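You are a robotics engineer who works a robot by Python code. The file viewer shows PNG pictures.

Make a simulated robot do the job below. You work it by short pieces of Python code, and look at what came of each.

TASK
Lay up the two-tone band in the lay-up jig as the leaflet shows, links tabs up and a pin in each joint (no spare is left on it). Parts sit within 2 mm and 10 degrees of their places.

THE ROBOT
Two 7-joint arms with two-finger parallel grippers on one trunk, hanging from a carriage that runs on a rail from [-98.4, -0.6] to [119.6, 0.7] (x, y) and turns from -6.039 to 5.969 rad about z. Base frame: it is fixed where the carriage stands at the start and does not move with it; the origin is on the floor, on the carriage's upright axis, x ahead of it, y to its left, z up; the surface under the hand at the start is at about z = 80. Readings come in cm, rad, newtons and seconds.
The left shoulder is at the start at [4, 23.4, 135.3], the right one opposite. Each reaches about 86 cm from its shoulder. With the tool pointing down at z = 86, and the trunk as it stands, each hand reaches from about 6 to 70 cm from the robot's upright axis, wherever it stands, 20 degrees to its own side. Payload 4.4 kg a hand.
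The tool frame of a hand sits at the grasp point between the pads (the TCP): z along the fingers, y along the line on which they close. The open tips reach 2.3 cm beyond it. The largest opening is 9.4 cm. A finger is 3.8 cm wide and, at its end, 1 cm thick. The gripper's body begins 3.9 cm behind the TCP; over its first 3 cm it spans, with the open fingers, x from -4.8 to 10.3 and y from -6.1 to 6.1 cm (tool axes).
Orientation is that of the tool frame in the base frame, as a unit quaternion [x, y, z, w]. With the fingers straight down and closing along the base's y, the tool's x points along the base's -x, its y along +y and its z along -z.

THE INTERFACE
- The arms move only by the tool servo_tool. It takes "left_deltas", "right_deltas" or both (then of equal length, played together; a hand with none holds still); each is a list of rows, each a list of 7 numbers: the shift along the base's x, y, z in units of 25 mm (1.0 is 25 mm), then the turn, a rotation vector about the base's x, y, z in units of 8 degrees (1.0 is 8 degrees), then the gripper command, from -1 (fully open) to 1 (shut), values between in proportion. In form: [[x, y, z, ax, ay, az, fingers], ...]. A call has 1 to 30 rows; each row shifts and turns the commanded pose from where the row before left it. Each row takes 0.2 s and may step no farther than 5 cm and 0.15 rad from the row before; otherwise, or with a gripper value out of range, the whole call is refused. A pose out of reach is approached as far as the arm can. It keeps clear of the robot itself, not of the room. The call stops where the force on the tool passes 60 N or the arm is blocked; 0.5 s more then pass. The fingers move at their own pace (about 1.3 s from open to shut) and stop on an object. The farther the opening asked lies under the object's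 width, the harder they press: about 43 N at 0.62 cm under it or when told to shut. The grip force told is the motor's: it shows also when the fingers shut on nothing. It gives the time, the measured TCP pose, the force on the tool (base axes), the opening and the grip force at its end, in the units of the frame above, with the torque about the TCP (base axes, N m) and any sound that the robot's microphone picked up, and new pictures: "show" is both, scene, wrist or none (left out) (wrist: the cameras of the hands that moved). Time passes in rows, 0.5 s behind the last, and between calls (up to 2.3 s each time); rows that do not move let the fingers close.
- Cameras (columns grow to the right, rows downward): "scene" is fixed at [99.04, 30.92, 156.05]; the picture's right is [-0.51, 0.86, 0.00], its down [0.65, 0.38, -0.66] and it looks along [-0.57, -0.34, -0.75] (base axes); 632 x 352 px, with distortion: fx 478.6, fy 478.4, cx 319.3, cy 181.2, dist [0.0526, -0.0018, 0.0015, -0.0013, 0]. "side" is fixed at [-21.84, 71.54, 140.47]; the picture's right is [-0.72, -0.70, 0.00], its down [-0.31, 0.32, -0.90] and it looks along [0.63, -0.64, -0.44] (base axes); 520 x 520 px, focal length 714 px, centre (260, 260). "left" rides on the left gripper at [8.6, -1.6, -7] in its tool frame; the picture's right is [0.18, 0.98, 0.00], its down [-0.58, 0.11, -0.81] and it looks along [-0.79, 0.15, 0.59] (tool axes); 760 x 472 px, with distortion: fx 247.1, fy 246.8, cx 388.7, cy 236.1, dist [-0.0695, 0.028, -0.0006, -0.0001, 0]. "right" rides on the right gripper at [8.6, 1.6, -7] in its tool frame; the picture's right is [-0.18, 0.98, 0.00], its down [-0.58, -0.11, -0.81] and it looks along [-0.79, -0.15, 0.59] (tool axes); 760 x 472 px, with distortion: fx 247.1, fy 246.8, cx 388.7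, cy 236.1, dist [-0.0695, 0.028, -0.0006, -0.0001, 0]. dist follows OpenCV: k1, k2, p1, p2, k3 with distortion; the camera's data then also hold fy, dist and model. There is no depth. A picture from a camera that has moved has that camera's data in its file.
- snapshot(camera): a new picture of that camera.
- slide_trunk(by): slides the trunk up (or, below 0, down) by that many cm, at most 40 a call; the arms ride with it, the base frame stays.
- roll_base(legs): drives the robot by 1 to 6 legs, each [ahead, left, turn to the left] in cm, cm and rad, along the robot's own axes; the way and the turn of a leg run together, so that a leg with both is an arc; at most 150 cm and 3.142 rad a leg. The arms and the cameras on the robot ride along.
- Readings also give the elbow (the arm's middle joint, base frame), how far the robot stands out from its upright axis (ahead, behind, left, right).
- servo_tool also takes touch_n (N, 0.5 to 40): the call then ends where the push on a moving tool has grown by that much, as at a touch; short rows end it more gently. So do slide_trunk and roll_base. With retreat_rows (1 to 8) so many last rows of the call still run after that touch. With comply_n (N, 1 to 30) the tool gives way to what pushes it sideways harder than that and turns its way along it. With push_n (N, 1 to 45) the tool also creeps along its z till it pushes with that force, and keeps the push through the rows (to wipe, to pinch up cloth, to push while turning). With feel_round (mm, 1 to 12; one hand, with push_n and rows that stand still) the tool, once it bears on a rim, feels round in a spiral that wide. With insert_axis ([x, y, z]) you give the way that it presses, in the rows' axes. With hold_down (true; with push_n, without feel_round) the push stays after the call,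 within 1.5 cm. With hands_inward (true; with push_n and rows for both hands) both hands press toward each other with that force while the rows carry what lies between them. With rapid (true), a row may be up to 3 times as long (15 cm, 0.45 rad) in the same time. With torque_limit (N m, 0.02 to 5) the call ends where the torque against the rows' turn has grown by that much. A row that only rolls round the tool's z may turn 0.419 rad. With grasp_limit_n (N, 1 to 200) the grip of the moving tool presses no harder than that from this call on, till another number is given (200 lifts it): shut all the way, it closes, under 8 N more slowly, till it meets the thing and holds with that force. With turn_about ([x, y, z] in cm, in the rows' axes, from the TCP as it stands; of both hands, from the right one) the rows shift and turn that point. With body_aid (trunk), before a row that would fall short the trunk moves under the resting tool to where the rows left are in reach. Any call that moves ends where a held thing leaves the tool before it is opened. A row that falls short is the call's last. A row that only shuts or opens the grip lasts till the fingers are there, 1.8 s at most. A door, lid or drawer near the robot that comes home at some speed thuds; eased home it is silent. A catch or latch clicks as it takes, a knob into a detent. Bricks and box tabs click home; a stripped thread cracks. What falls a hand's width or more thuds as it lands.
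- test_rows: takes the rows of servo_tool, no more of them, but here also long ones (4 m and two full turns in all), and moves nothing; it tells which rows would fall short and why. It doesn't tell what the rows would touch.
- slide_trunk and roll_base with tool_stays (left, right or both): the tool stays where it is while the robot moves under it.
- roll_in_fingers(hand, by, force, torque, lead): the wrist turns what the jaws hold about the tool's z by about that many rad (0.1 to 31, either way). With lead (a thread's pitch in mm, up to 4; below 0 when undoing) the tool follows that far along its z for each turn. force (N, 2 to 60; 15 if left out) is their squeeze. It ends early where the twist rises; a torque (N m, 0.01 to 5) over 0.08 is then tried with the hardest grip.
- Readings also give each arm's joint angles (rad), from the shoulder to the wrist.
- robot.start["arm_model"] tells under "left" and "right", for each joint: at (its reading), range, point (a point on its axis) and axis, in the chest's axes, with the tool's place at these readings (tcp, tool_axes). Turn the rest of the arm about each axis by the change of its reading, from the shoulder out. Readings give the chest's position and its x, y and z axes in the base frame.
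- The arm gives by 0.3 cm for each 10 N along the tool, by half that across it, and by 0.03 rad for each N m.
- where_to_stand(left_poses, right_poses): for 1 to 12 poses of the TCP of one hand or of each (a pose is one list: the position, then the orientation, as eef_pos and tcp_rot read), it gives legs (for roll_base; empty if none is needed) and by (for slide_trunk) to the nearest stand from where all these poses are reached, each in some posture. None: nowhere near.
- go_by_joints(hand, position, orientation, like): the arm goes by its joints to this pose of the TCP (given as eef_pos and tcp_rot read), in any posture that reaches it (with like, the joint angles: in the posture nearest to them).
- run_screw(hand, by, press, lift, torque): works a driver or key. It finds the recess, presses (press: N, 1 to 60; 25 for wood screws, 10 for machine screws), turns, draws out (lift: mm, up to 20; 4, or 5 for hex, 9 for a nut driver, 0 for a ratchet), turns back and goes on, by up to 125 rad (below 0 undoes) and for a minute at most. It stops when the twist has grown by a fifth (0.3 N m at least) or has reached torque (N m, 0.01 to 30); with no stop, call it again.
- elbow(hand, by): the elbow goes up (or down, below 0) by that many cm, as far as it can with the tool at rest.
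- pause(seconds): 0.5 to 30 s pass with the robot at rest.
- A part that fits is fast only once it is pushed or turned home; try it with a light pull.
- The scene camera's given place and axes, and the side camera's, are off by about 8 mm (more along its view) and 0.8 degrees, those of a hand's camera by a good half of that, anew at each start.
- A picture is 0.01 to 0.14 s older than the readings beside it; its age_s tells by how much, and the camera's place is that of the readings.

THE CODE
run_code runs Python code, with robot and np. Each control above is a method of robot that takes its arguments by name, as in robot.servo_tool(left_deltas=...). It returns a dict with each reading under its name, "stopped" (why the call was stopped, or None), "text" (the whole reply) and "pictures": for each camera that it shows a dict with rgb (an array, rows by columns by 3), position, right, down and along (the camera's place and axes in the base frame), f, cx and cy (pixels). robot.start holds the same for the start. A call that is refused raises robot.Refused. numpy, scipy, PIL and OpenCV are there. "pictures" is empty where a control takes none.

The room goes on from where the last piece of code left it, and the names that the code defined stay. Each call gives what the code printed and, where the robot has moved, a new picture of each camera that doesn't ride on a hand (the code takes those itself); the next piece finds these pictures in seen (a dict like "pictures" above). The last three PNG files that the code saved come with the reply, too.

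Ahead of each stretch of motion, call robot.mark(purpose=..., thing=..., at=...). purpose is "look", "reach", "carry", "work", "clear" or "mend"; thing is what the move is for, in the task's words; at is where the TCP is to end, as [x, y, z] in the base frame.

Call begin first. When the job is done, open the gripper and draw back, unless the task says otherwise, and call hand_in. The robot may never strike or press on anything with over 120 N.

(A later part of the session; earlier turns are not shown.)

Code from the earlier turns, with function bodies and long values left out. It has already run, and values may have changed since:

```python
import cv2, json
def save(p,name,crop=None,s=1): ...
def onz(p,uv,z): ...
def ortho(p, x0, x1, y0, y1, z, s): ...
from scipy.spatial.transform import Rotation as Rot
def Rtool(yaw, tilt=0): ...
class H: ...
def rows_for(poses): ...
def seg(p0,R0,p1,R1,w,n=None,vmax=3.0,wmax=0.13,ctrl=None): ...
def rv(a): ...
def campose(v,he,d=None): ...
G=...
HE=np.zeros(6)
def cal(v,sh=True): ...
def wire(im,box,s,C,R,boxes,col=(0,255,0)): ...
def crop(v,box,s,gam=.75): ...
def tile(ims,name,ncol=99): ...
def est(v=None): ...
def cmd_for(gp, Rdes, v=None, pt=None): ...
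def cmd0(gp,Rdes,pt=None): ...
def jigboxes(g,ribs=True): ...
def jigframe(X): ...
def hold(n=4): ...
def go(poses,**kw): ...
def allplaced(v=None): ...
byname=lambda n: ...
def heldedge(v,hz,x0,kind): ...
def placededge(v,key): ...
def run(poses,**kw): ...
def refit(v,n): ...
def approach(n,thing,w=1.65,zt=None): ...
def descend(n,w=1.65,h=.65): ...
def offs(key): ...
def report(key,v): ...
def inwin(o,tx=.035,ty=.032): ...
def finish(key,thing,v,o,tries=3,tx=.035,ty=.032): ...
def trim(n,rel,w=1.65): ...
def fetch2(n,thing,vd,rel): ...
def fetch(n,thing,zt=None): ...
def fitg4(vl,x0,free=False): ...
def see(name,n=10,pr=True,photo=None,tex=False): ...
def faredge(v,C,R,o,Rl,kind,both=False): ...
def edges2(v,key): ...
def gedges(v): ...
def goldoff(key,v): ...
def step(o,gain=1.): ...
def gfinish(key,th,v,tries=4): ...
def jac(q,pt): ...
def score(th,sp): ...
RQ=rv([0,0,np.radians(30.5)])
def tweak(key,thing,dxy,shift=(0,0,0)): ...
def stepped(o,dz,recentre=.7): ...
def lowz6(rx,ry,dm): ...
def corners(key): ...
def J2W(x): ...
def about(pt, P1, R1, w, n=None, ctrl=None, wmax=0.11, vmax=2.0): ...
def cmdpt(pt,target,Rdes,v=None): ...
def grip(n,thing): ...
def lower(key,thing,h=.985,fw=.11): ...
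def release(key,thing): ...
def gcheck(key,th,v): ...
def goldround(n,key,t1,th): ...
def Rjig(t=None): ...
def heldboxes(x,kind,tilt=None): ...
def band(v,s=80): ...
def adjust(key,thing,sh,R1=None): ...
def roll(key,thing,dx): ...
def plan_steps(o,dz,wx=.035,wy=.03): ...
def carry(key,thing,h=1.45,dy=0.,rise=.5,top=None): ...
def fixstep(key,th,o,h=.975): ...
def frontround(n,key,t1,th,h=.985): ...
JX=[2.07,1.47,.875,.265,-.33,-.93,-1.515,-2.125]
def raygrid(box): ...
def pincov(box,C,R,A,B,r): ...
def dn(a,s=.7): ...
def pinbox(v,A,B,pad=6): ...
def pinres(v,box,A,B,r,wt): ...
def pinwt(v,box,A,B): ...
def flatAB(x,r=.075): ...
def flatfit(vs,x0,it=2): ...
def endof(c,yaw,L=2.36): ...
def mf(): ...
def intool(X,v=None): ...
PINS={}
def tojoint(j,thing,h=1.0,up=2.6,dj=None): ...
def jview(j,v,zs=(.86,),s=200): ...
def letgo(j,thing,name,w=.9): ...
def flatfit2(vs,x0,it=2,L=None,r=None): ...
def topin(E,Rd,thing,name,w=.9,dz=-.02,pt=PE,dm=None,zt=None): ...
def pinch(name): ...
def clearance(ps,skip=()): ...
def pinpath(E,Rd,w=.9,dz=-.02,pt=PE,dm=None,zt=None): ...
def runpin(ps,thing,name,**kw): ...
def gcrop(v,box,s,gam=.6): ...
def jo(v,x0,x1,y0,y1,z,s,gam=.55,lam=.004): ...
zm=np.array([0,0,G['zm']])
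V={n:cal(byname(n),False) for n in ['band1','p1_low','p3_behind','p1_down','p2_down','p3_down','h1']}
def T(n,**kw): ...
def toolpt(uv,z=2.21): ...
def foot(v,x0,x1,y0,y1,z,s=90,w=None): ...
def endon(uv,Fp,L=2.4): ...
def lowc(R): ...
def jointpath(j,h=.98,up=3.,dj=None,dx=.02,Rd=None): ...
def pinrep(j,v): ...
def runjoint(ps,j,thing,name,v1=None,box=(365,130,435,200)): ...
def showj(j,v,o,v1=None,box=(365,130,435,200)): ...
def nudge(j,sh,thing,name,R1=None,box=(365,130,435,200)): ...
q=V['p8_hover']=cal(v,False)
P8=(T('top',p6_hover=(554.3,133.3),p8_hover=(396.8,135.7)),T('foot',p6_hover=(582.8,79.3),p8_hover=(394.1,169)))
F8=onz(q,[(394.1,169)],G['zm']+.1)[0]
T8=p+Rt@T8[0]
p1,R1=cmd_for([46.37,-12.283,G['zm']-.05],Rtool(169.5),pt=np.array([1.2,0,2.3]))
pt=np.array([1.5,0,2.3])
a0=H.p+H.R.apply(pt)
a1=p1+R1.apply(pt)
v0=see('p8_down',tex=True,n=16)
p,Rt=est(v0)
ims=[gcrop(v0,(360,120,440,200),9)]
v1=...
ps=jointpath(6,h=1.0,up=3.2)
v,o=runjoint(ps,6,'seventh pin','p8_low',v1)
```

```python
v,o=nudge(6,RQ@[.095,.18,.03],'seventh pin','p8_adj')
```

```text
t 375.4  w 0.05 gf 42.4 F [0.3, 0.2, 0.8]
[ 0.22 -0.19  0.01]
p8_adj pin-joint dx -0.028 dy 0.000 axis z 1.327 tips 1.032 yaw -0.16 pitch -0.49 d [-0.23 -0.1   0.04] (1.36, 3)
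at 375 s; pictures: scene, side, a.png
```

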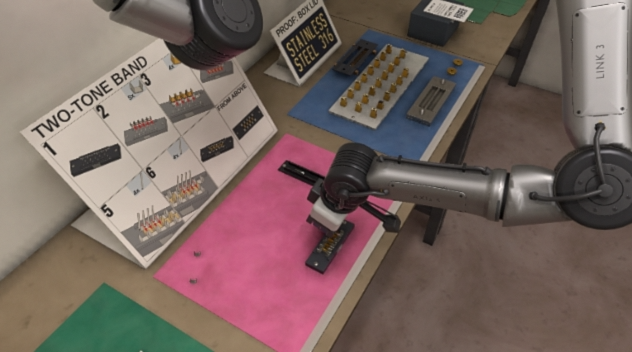

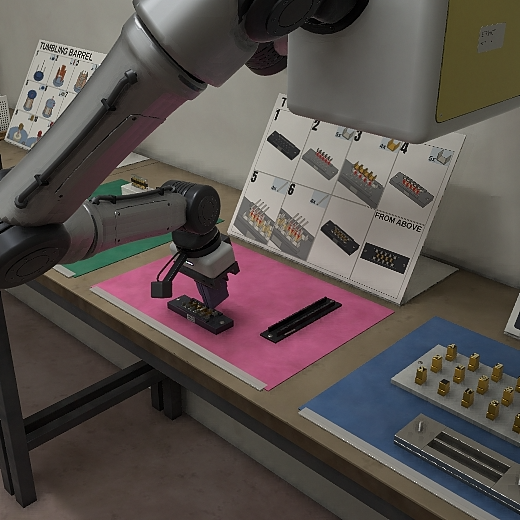

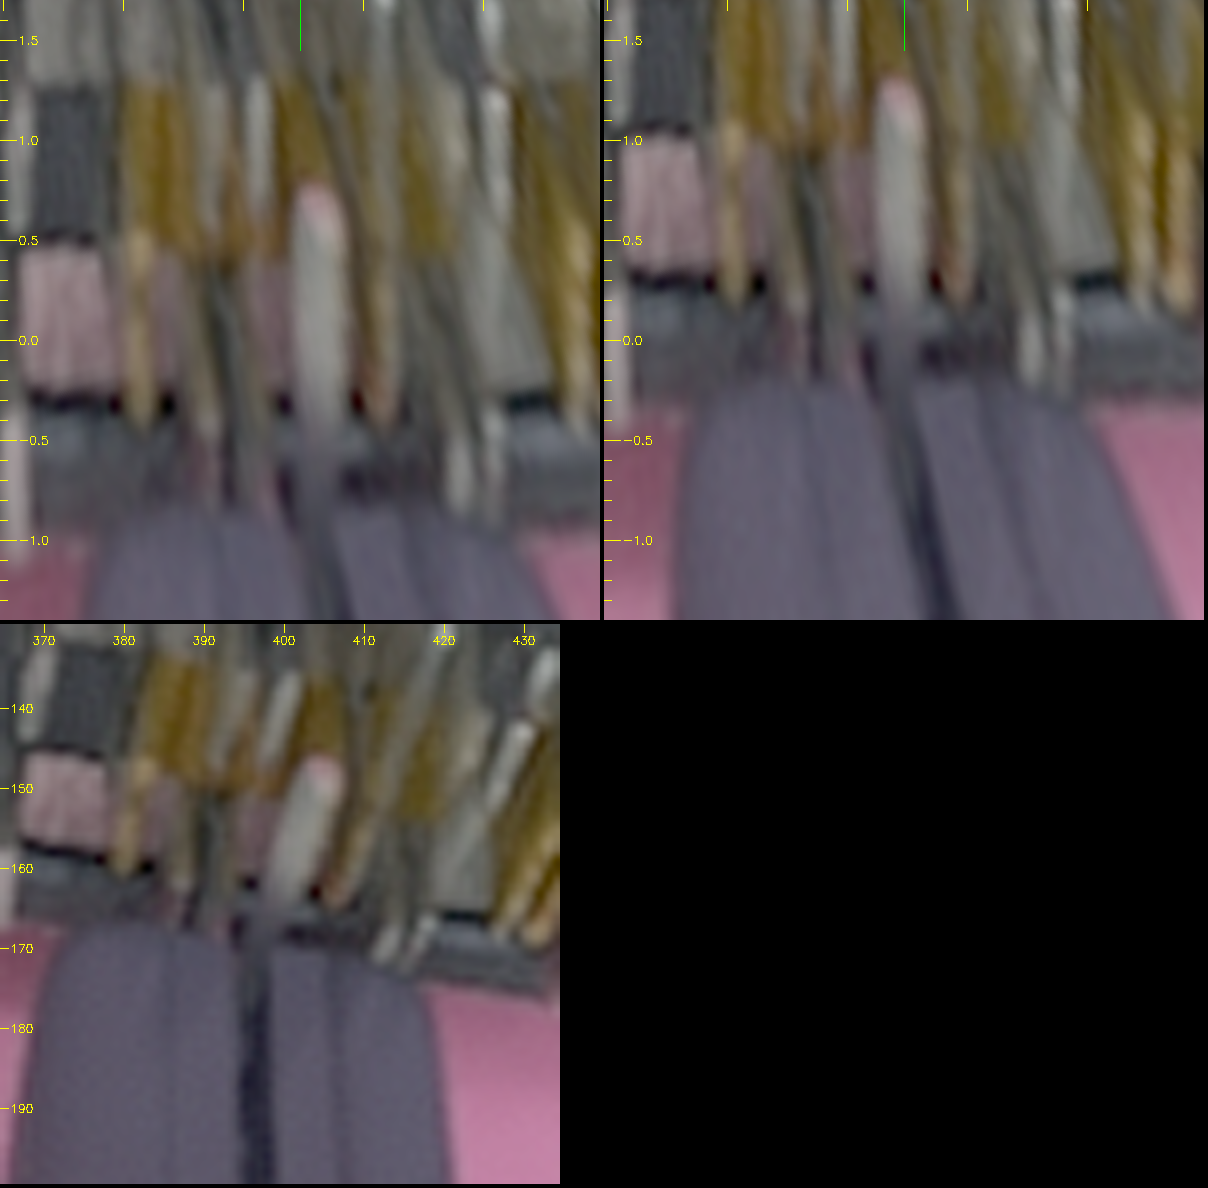

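```python
v=letgo(6,'seventh pin','p8_open',w=1.1);v=see('p8_open2',n=30,pr=False)
tile([jo(v,-3.2,1.2,-1.6,1.6,.24,230),gcrop(v,(365,115,435,195),9,.5)],'a.png')
```

```text
t 376.8  w 1.14 gf 0.1 F [-0.6, 0.2, 0.1]
p8_open d [-0.226, -0.096, 0.046] [-0.56, 0.36, -0.17] GP [54.138, 5.512, 82.51] (1.34, 3)
at 377 s; pictures: scene, side, a.png
```

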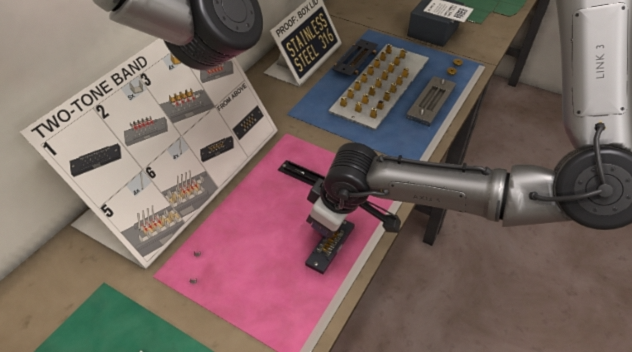

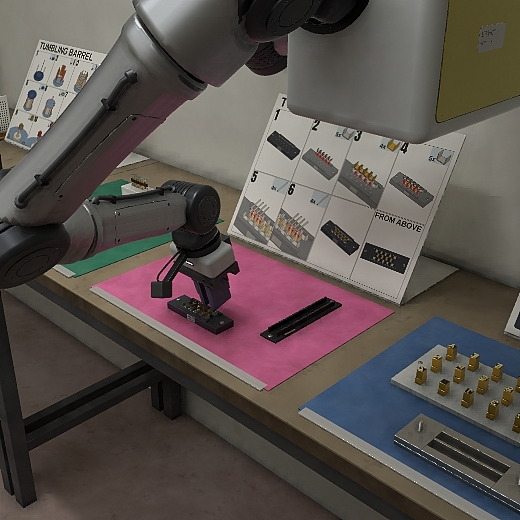

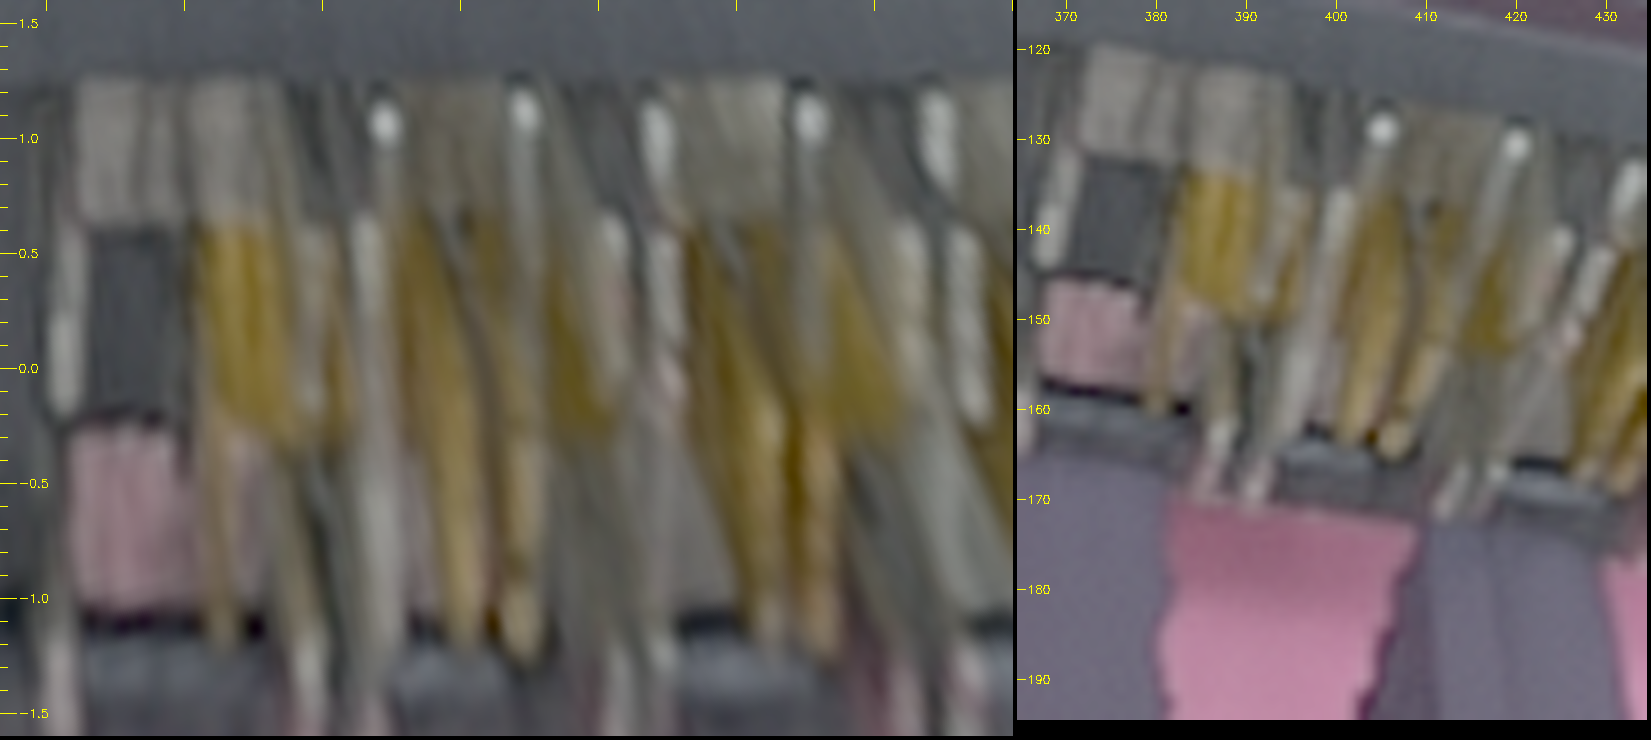

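```python
PINS[6]='P8'
FC=np.array([-1.6,0,2.3]);DM=np.array([-.15,-.02,.04])
ps=pinpath(np.array([41.76,.27,G['zm']]),Rtool(180,0),w=3.1,dz=1.65,pt=FC,zt=H.p[2]+1.2)
print(len(ps),clearance(ps[2:]),robot.test_rows(left_deltas=rows_for(ps))['text'][:200])
v=runpin(ps,'eighth pin','p9_hover')
tile([gcrop(v,(310,140,470,260),7),foot(v,39,46,-3,4.5,.48,110)],'a.png');save(cal(v),'b.png',s=2)
```

```text
21 {'rail': np.float64(0.27), 'base': np.float64(1.26), 'jig': np.float64(0.84), 'tabs': np.float64(0.26)} every row is in reach
 t 382.1  w 3.14 gf 0.1 F [-0.5, 0.4, 0.7]
p9_hover d [-0.136, -0.101, 0.025] [-0.37, -0.29, -0.39] GP [38.936, 0.2, 81.769] None
F [-0.17  0.22 -0.17] tips [np.float64(1.626), np.float64(1.635), np.float64(1.644)]
[[38.28, -1.37, 1.62], [38.28, -2.37, 1.62]]
[[38.29, 1.77, 1.63], [38.3, 2.77, 1.63]]
at 382 s; pictures: scene, side, a.png, b.png
```

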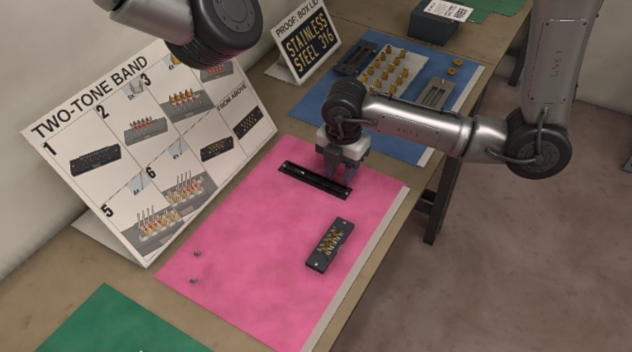

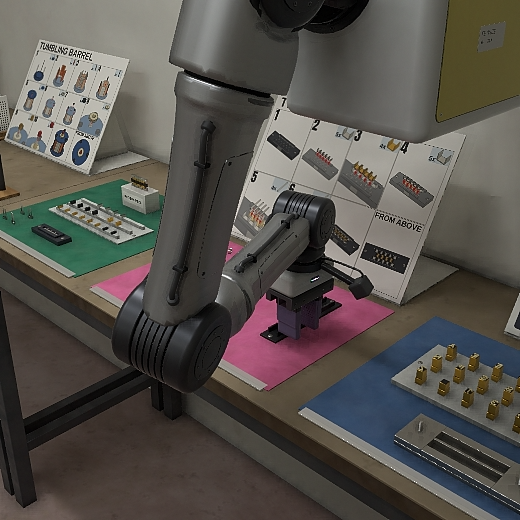

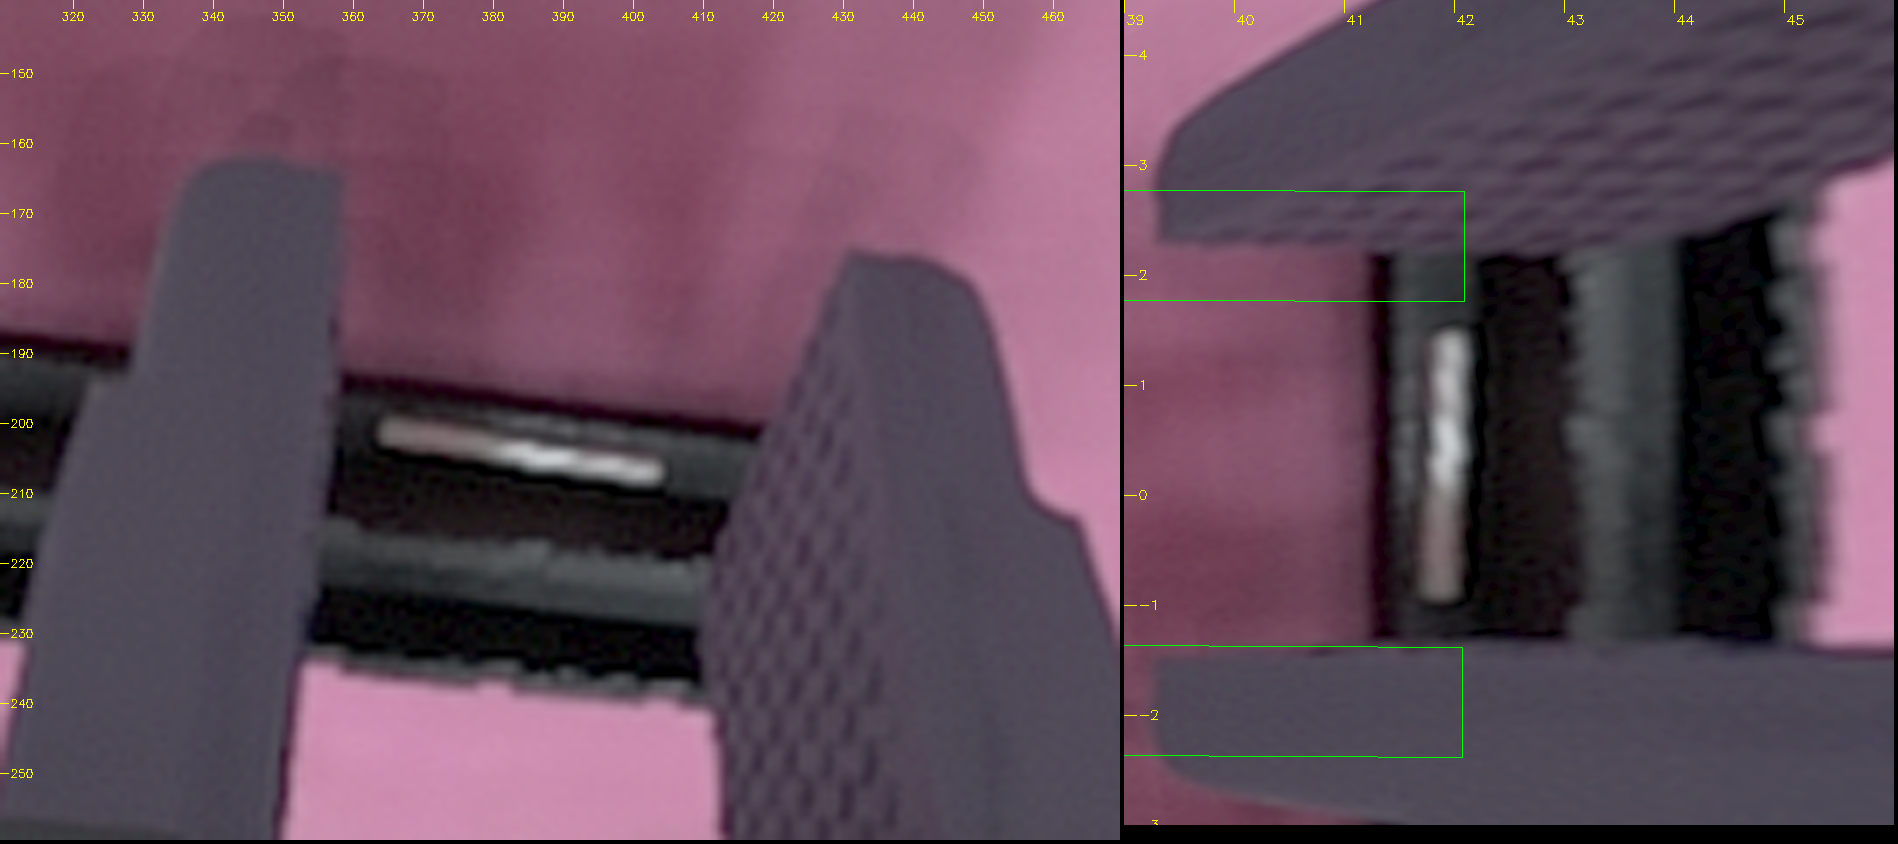

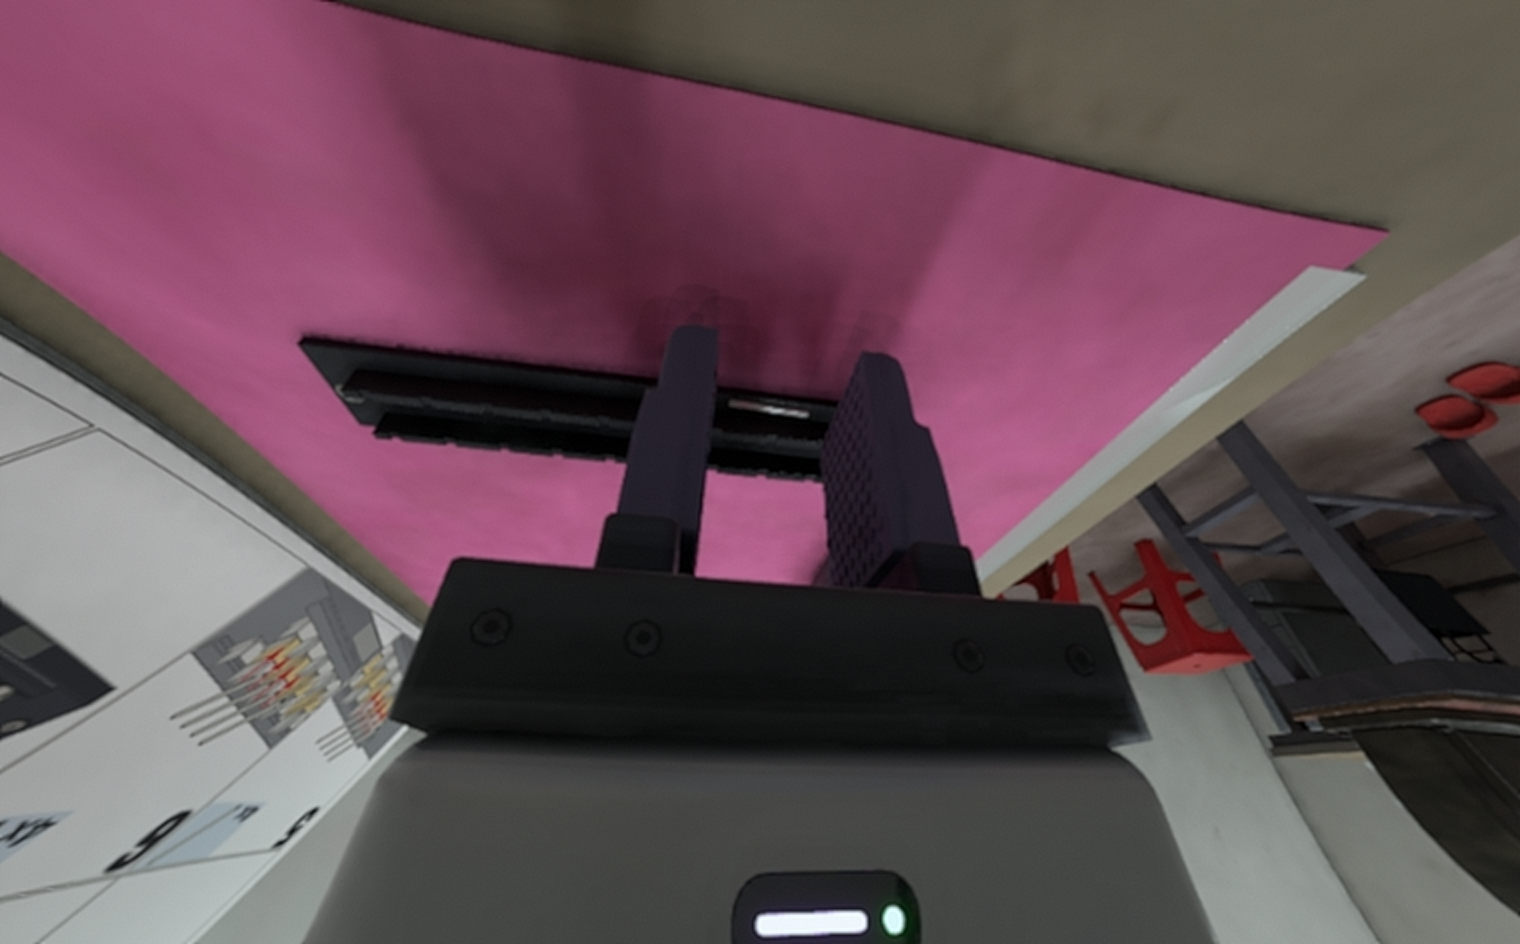

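```python
p0=H.p.copy();p1=p0+[0,.05,-1.25];robot.mark(purpose='reach',thing='eighth pin',at=[float(a) for a in p1])
r=go(seg(p0,H.R,p1,H.R,3.1,n=6,ctrl=[p0+[0,.05,-1.]])+hold(4),touch_n=6);print(mf())
v0=see('p9_down',tex=True,n=16);p,Rt=est(v0);print('far edge',np.round(p+Rt@[-1.9,0,2.3]-zm,3))
tile([gcrop(v0,(340,180,440,250),10),foot(v0,40,46,-2,3,.52,140)],'a.png')
```

```text
t 384.3  w 3.15 gf 0.6 F [-0.3, -0.1, 1.5]
[-0.66 -0.26  1.2 ]
p9_down d [-0.103, -0.065, 0.03] [-0.2, -0.24, -0.32] GP [38.967, 0.29, 80.525] None
far edge [42.117  0.281  0.398]
[[38.31, -1.28, 0.37], [38.31, -2.28, 0.37]]
[[38.32, 1.87, 0.39], [38.32, 2.87, 0.4]]
at 384 s; pictures: scene, side, a.png
```

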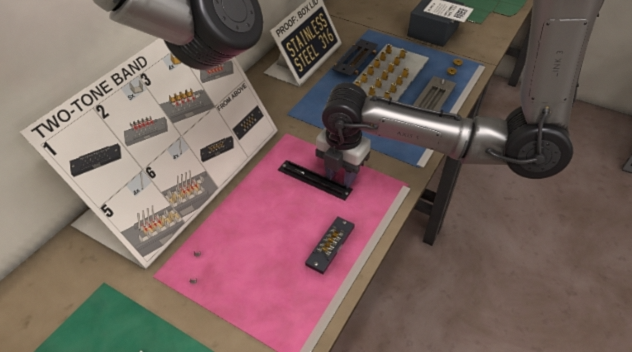

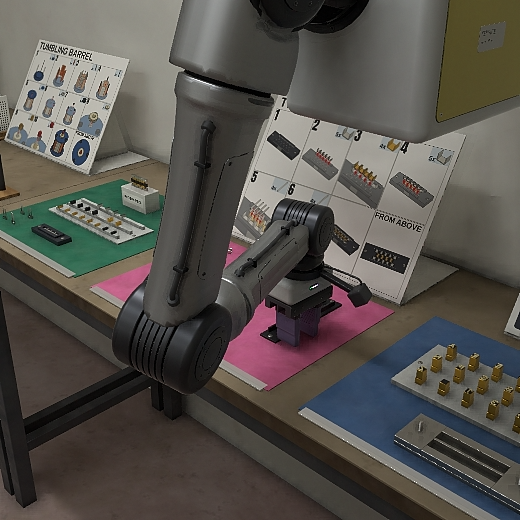

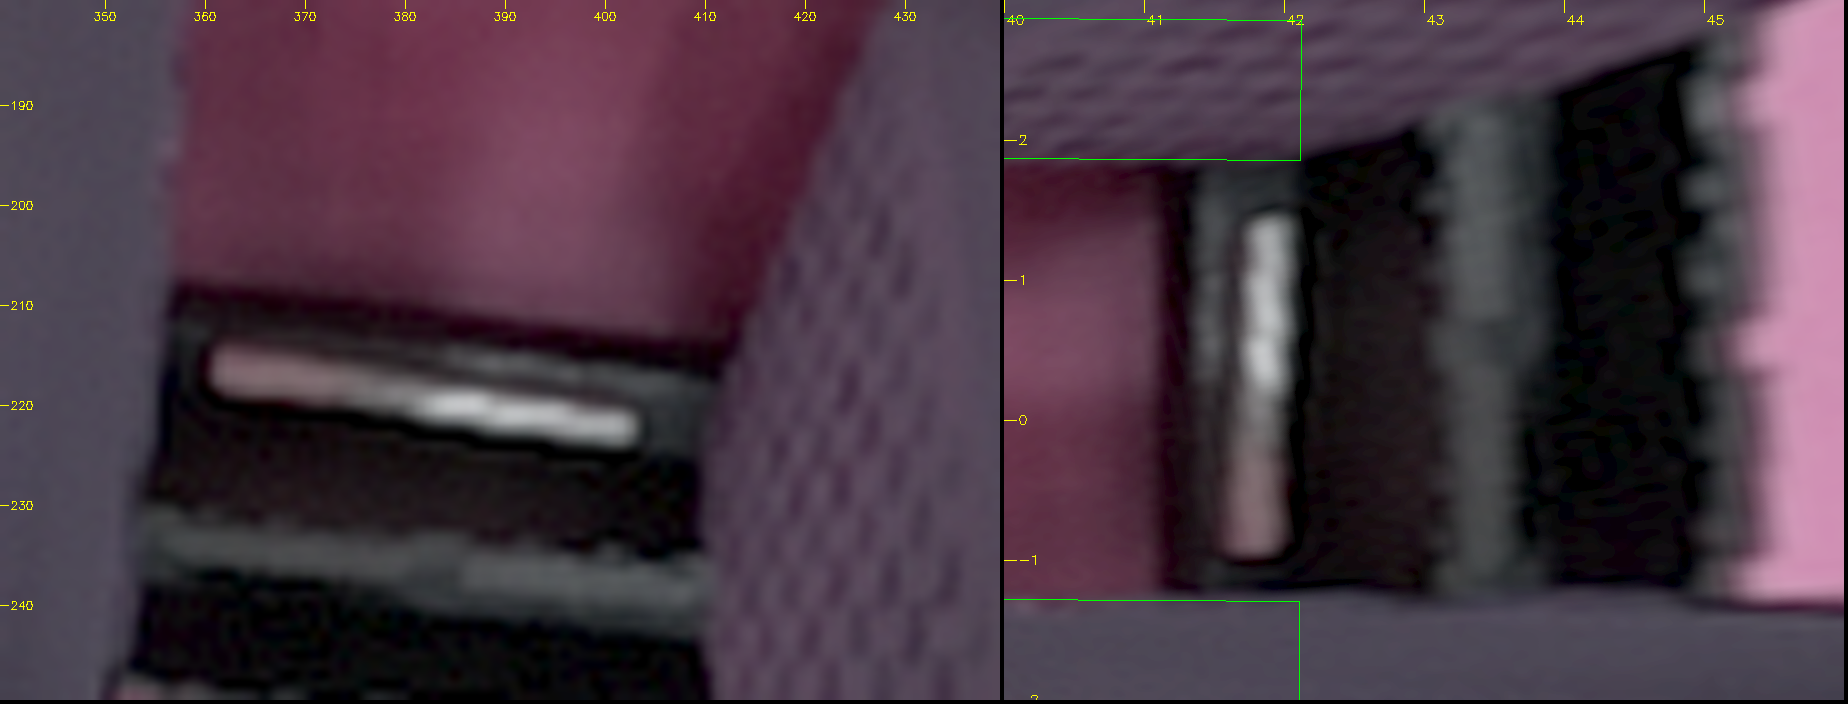

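```python
r=go([(None,None,0.)]+hold(4),grasp_limit_n=5);print(mf())
v1=see('p9_shut',tex=True,n=20)
tile([gcrop(v0,(340,190,430,245),10),gcrop(v1,(340,190,430,245),10)],'a.png')
```

```text
t 387.1  w 2.32 gf 5.2 F [-0.5, 1.0, 0.1]
[-0.11 -0.06  0.04]
p9_shut d [-0.109, -0.083, 0.082] [-0.36, -0.35, 0.05] GP [38.965, 0.258, 80.575] None
at 387 s; pictures: scene, side, a.png
```

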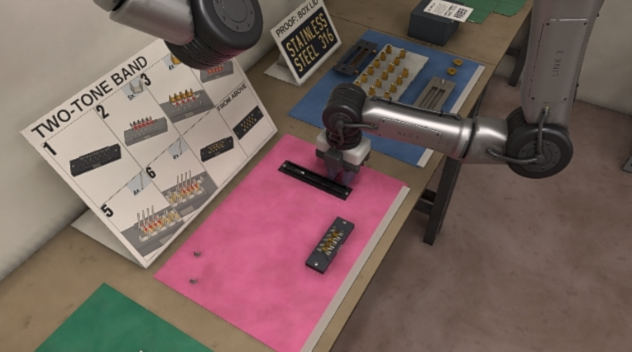

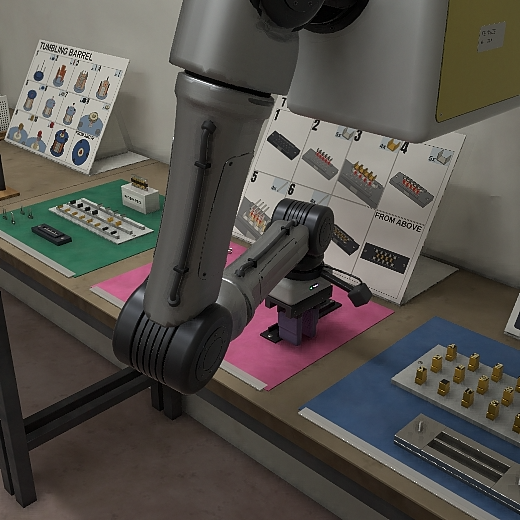

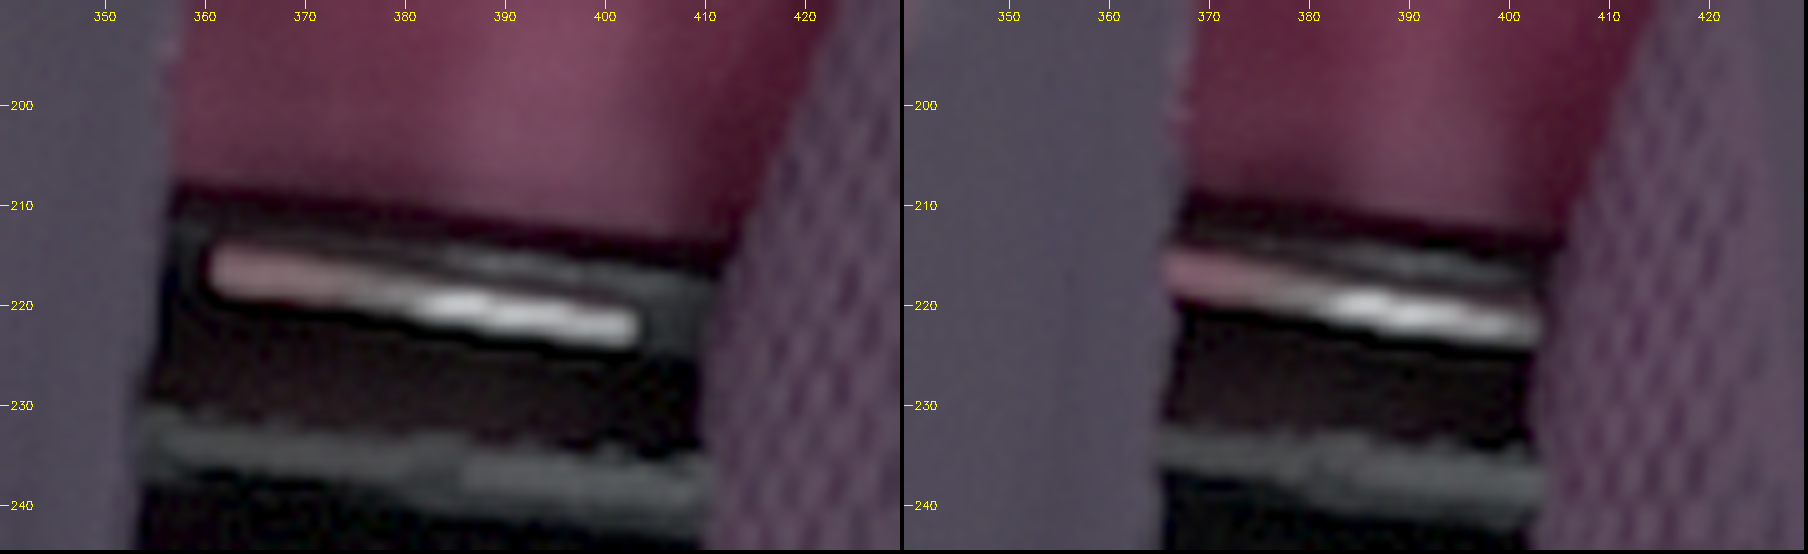

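```python
def pinline(v,u0,u1,z=2.2,pr=True):
    L=v['fl'].astype(np.float32).mean(2);pts=[]
    for u in range(u0,u1):
        vc=216.7+(u-367)*.155;a=int(round(vc))-4;col=L[a:a+9,u];bg=np.linspace(col[0],col[-1],9);f=np.clip(col-bg,0,None);pts.append((u,a+(f*np.arange(9)).sum()/f.sum()))
    X=np.array([toolpt(p,z) for p in pts]);c=np.polyfit(X[:,1],X[:,0],1)
    if pr: print(v['name'],'x0 %.3f yaw %.2f'%(c[1],np.degrees(c[0])),np.round(X[::4,:2],2).tolist())
    return c
pinline(v0,363,402);c=pinline(v1,368,401)
print(toolpt((360.3,216.2),2.2),toolpt((403.3,222.3),2.2))
for n in['p5_hover','p5_down','p5_shut','p4_hover','p4_down','p4_shut','p6_hover','p3_down']:
    vv=byname(n);q=cal(vv,False);q['rgb']=vv['fl'].astype(np.float32);im=ortho(q,41.3,42.3,-.7,1.2,G['zm']+.5,50)
    g=im.min(2);xs=41.3+np.arange(g.shape[1])/50;ys=1.2-np.arange(g.shape[0])/50
    sat=im[...,0]-im[...,1];g=np.where(sat<25,np.clip(im[...,1]-70,0,None),0);k=g.sum(1)>50
    xc=(g*xs).sum(1)[k]/g.sum(1)[k];cc=np.polyfit(ys[k],xc,1);print(n,round(cc[1],3),round(np.degrees(cc[0]),2),k.sum())
```

```text
p9_down x0 -1.644 yaw -3.34 [[-1.59, -1.12], [-1.6, -0.89], [-1.59, -0.67], [-1.6, -0.45], [-1.62, -0.22], [-1.67, 0.01], [-1.67, 0.24], [-1.68, 0.47], [-1.68, 0.7], [-1.69, 0.94]]
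p9_shut x0 -1.642 yaw -4.31 [[-1.58, -0.84], [-1.58, -0.62], [-1.6, -0.39], [-1.63, -0.16], [-1.67, 0.07], [-1.69, 0.3], [-1.68, 0.53], [-1.69, 0.76], [-1.68, 0.99]]
[-1.59630364 -1.2649962   2.2       ] [-1.67718331  1.18442613  2.2       ]
p5_hover 41.761 1.64 28
p5_down 41.715 1.73 26
p5_shut 41.717 1.46 26
p4_hover 41.725 3.2 10
p4_down 41.757 1.53 8
p4_shut 41.739 1.84 53
p6_hover 41.771 0.52 82
p3_down 41.82 1.65 95
at 387 s; pictures: none, as the robot has not moved
```

```python
H.pin=np.array([-1.62,0,2.2]);JX[7]=-2.135;UP=np.array([-.028,1,0]);UP/=np.linalg.norm(UP)
R9=Rtool(180+np.degrees(G['jpsi'])+1.6,-1.5)
p1,R1=cmd0(J2W([JX[7],.02,1.03+.1]),R9,H.pin);p1=p1-np.array([-.17,-.07,.03]);R1=Rot.from_rotvec(np.radians([.4,.2,.2]))*R1
p0=H.p+[-.08,0,.35];zt=H.p[2]+3
ps=[(H.p+[-.03,0,.1],H.R,H.w),(p0,H.R,H.w)]+seg(p0,H.R,p1,R1,H.w,vmax=2.6,ctrl=[np.r_[p0[:2],zt]-[.3,0,0],np.r_[p0[:2],zt+.3],np.r_[p1[:2],zt+.9],p1+[0,0,.8]])
w_=H.w;H.w=2.4;print(len(ps),clearance([(p,R,2.4) for p,R,w in ps[3:-4]]));H.w=w_
robot.mark(purpose='carry',thing='eighth pin',at=[float(a) for a in p1]);go(ps+hold(5));print(mf())
def rep9(v):
    p,Rt=est(v);c=jigframe(p+Rt@H.pin);u=rv([0,0,-G['jpsi']])@Rt@UP;o=np.array([c[0]-JX[7],c[1]-.02,c[2]]);lo=min(jigframe(p+Rt@[x,y,2.3])[2] for x in(-1.95,-1) for y in(-1.2,1.2))
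    print(v['name'],'dx %.3f dy %.3f axis z %.3f'%tuple(o),'tips %.3f'%lo,'yaw %.2f pitch %.2f'%(np.degrees(np.arctan2(u[1],u[0]))-90,np.degrees(u[2])),'d',np.round(v['d'][:3],2),v.get('ph'))
    ims=[]
    for z in(.86,o[2]):
        im=jo(v,JX[7]-1.5,JX[7]+1.5,-1.6,1.6,z,200).copy();cv2.line(im,(300,0),(300,50),(0,255,0),1);ims.append(im)
    tile(ims+[gcrop(v,(345,185,425,255),9)],'a.png');return o
v=see('p9_low',n=20);o=rep9(v);save(cal(v),'b.png',s=2)
```

```text
17 {'rail': np.float64(0.13), 'base': np.float64(0.32), 'jig': np.float64(1.47), 'tabs': np.float64(0.9)}
 t 391.6  w 2.32 gf 4.8 F [-0.4, 0.3, 0.0]
[0.06 0.04 0.01]
FITS DIFFER [-0.169 -0.092  0.048 -0.006 -0.007  0.   ] [-0.328 -0.082  0.073 -0.006 -0.016 -0.   ]
p9_low d [-0.328, -0.082, 0.073] [-0.36, -0.92, -0.02] GP [50.533, 6.577, 82.441] (0.69, 11)
p9_low dx -0.130 dy -0.005 axis z 1.193 tips 1.088 yaw 0.18 pitch -0.00 d [-0.33 -0.08  0.07] (0.69, 11)
at 392 s; pictures: scene, side, a.png, b.png
```

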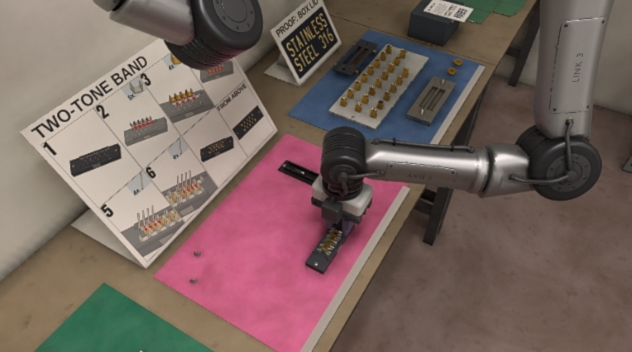

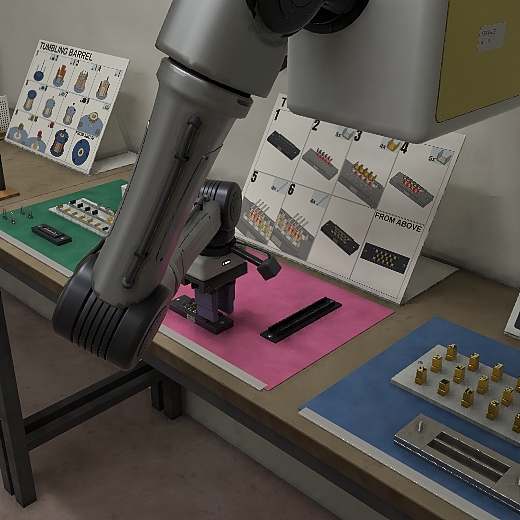

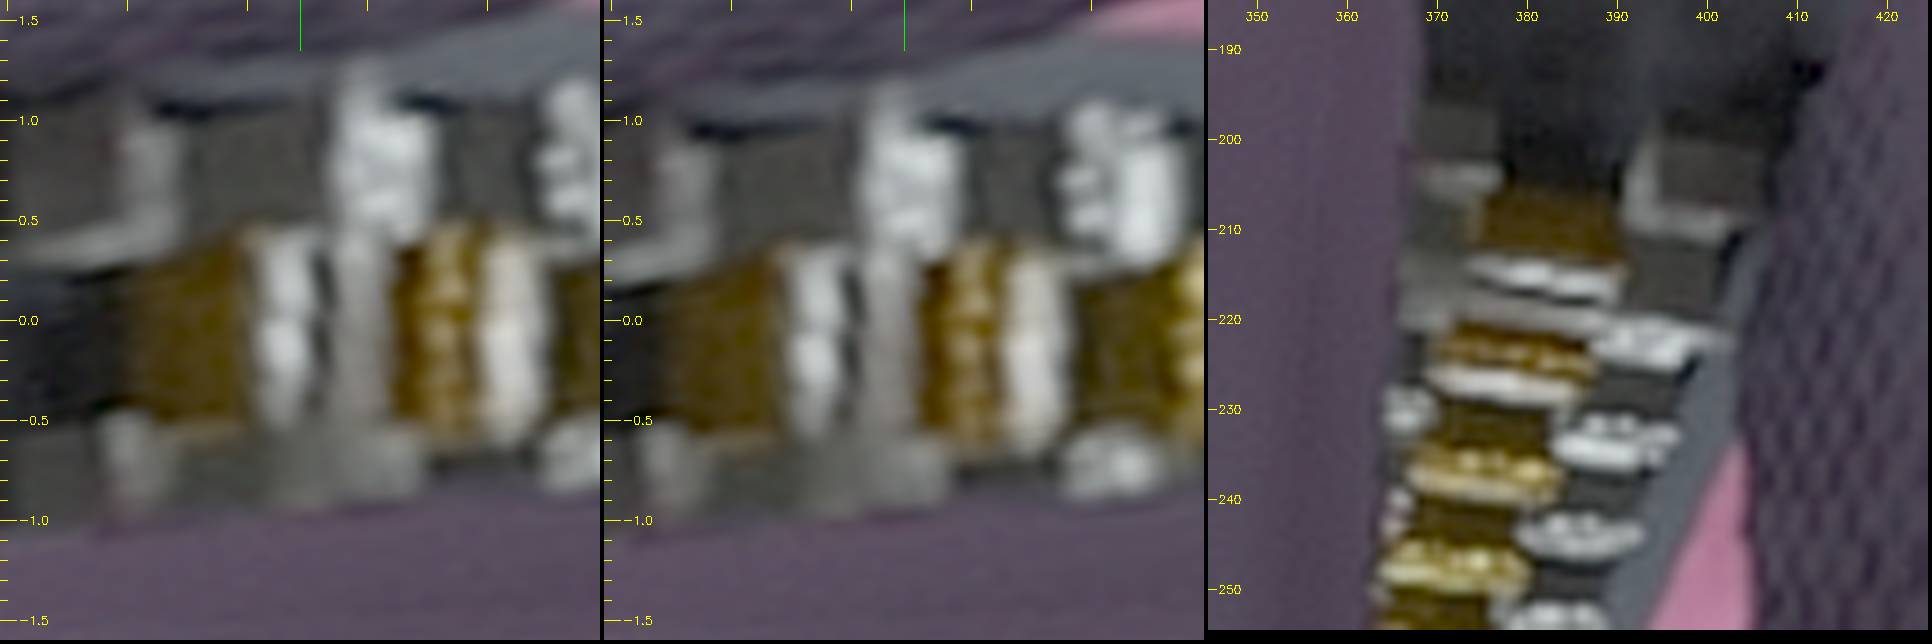

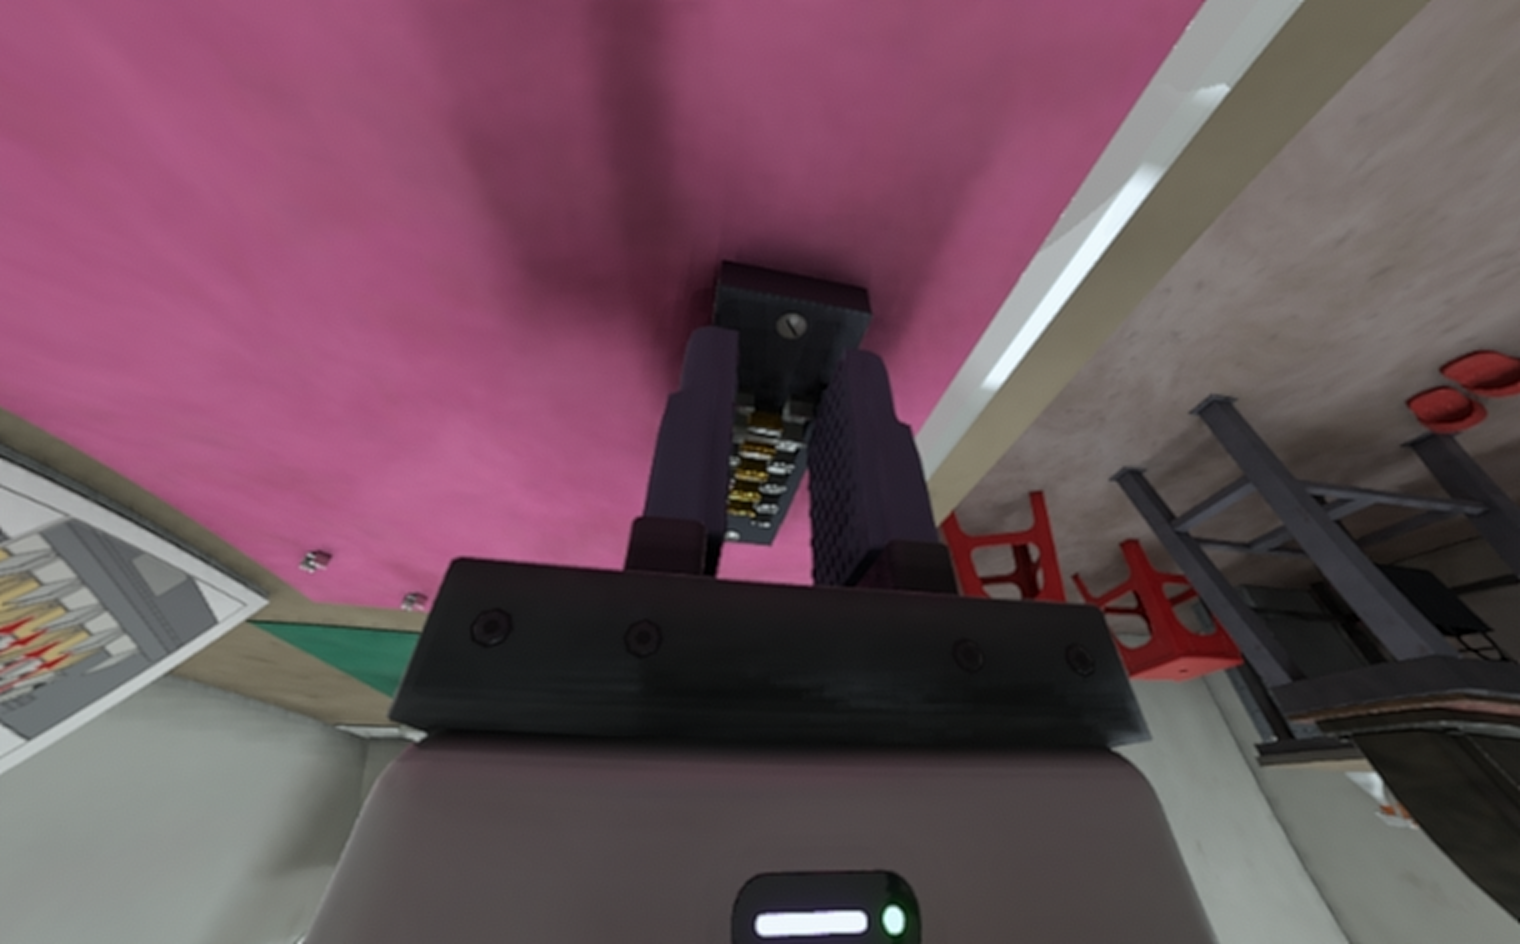

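```python
v=see('p9_low2',n=40,tex=True)
B=jigboxes(G)+allplaced(v);C,R=campose(v,HE,v['d'])
box=(345,120,445,285);s=8
im0=crop(v,box,s,.45);im=wire(im0.copy(),box,s,C,R,B[:2]+[b for b in allplaced(v)[1::3]]+[b for b in allplaced(v)[2::3]])
tile([gcrop(v,box,s,.45),im],'a.png');print(jigframe(C))
o=rep9(v);import shutil;shutil.copy('a.png','c.png');tile([gcrop(v,box,s,.45),im],'b.png')
```

```text
p9_low2 d [-0.17, -0.092, 0.048] [-0.37, -0.43, 0.03] GP [50.671, 6.566, 82.427] None
[-12.31854184  -1.98605914  10.28742362]
p9_low2 dx 0.009 dy -0.014 axis z 1.154 tips 1.047 yaw 0.23 pitch -0.01 d [-0.17 -0.09  0.05] None
at 392 s; pictures: a.png, c.png, b.png
```

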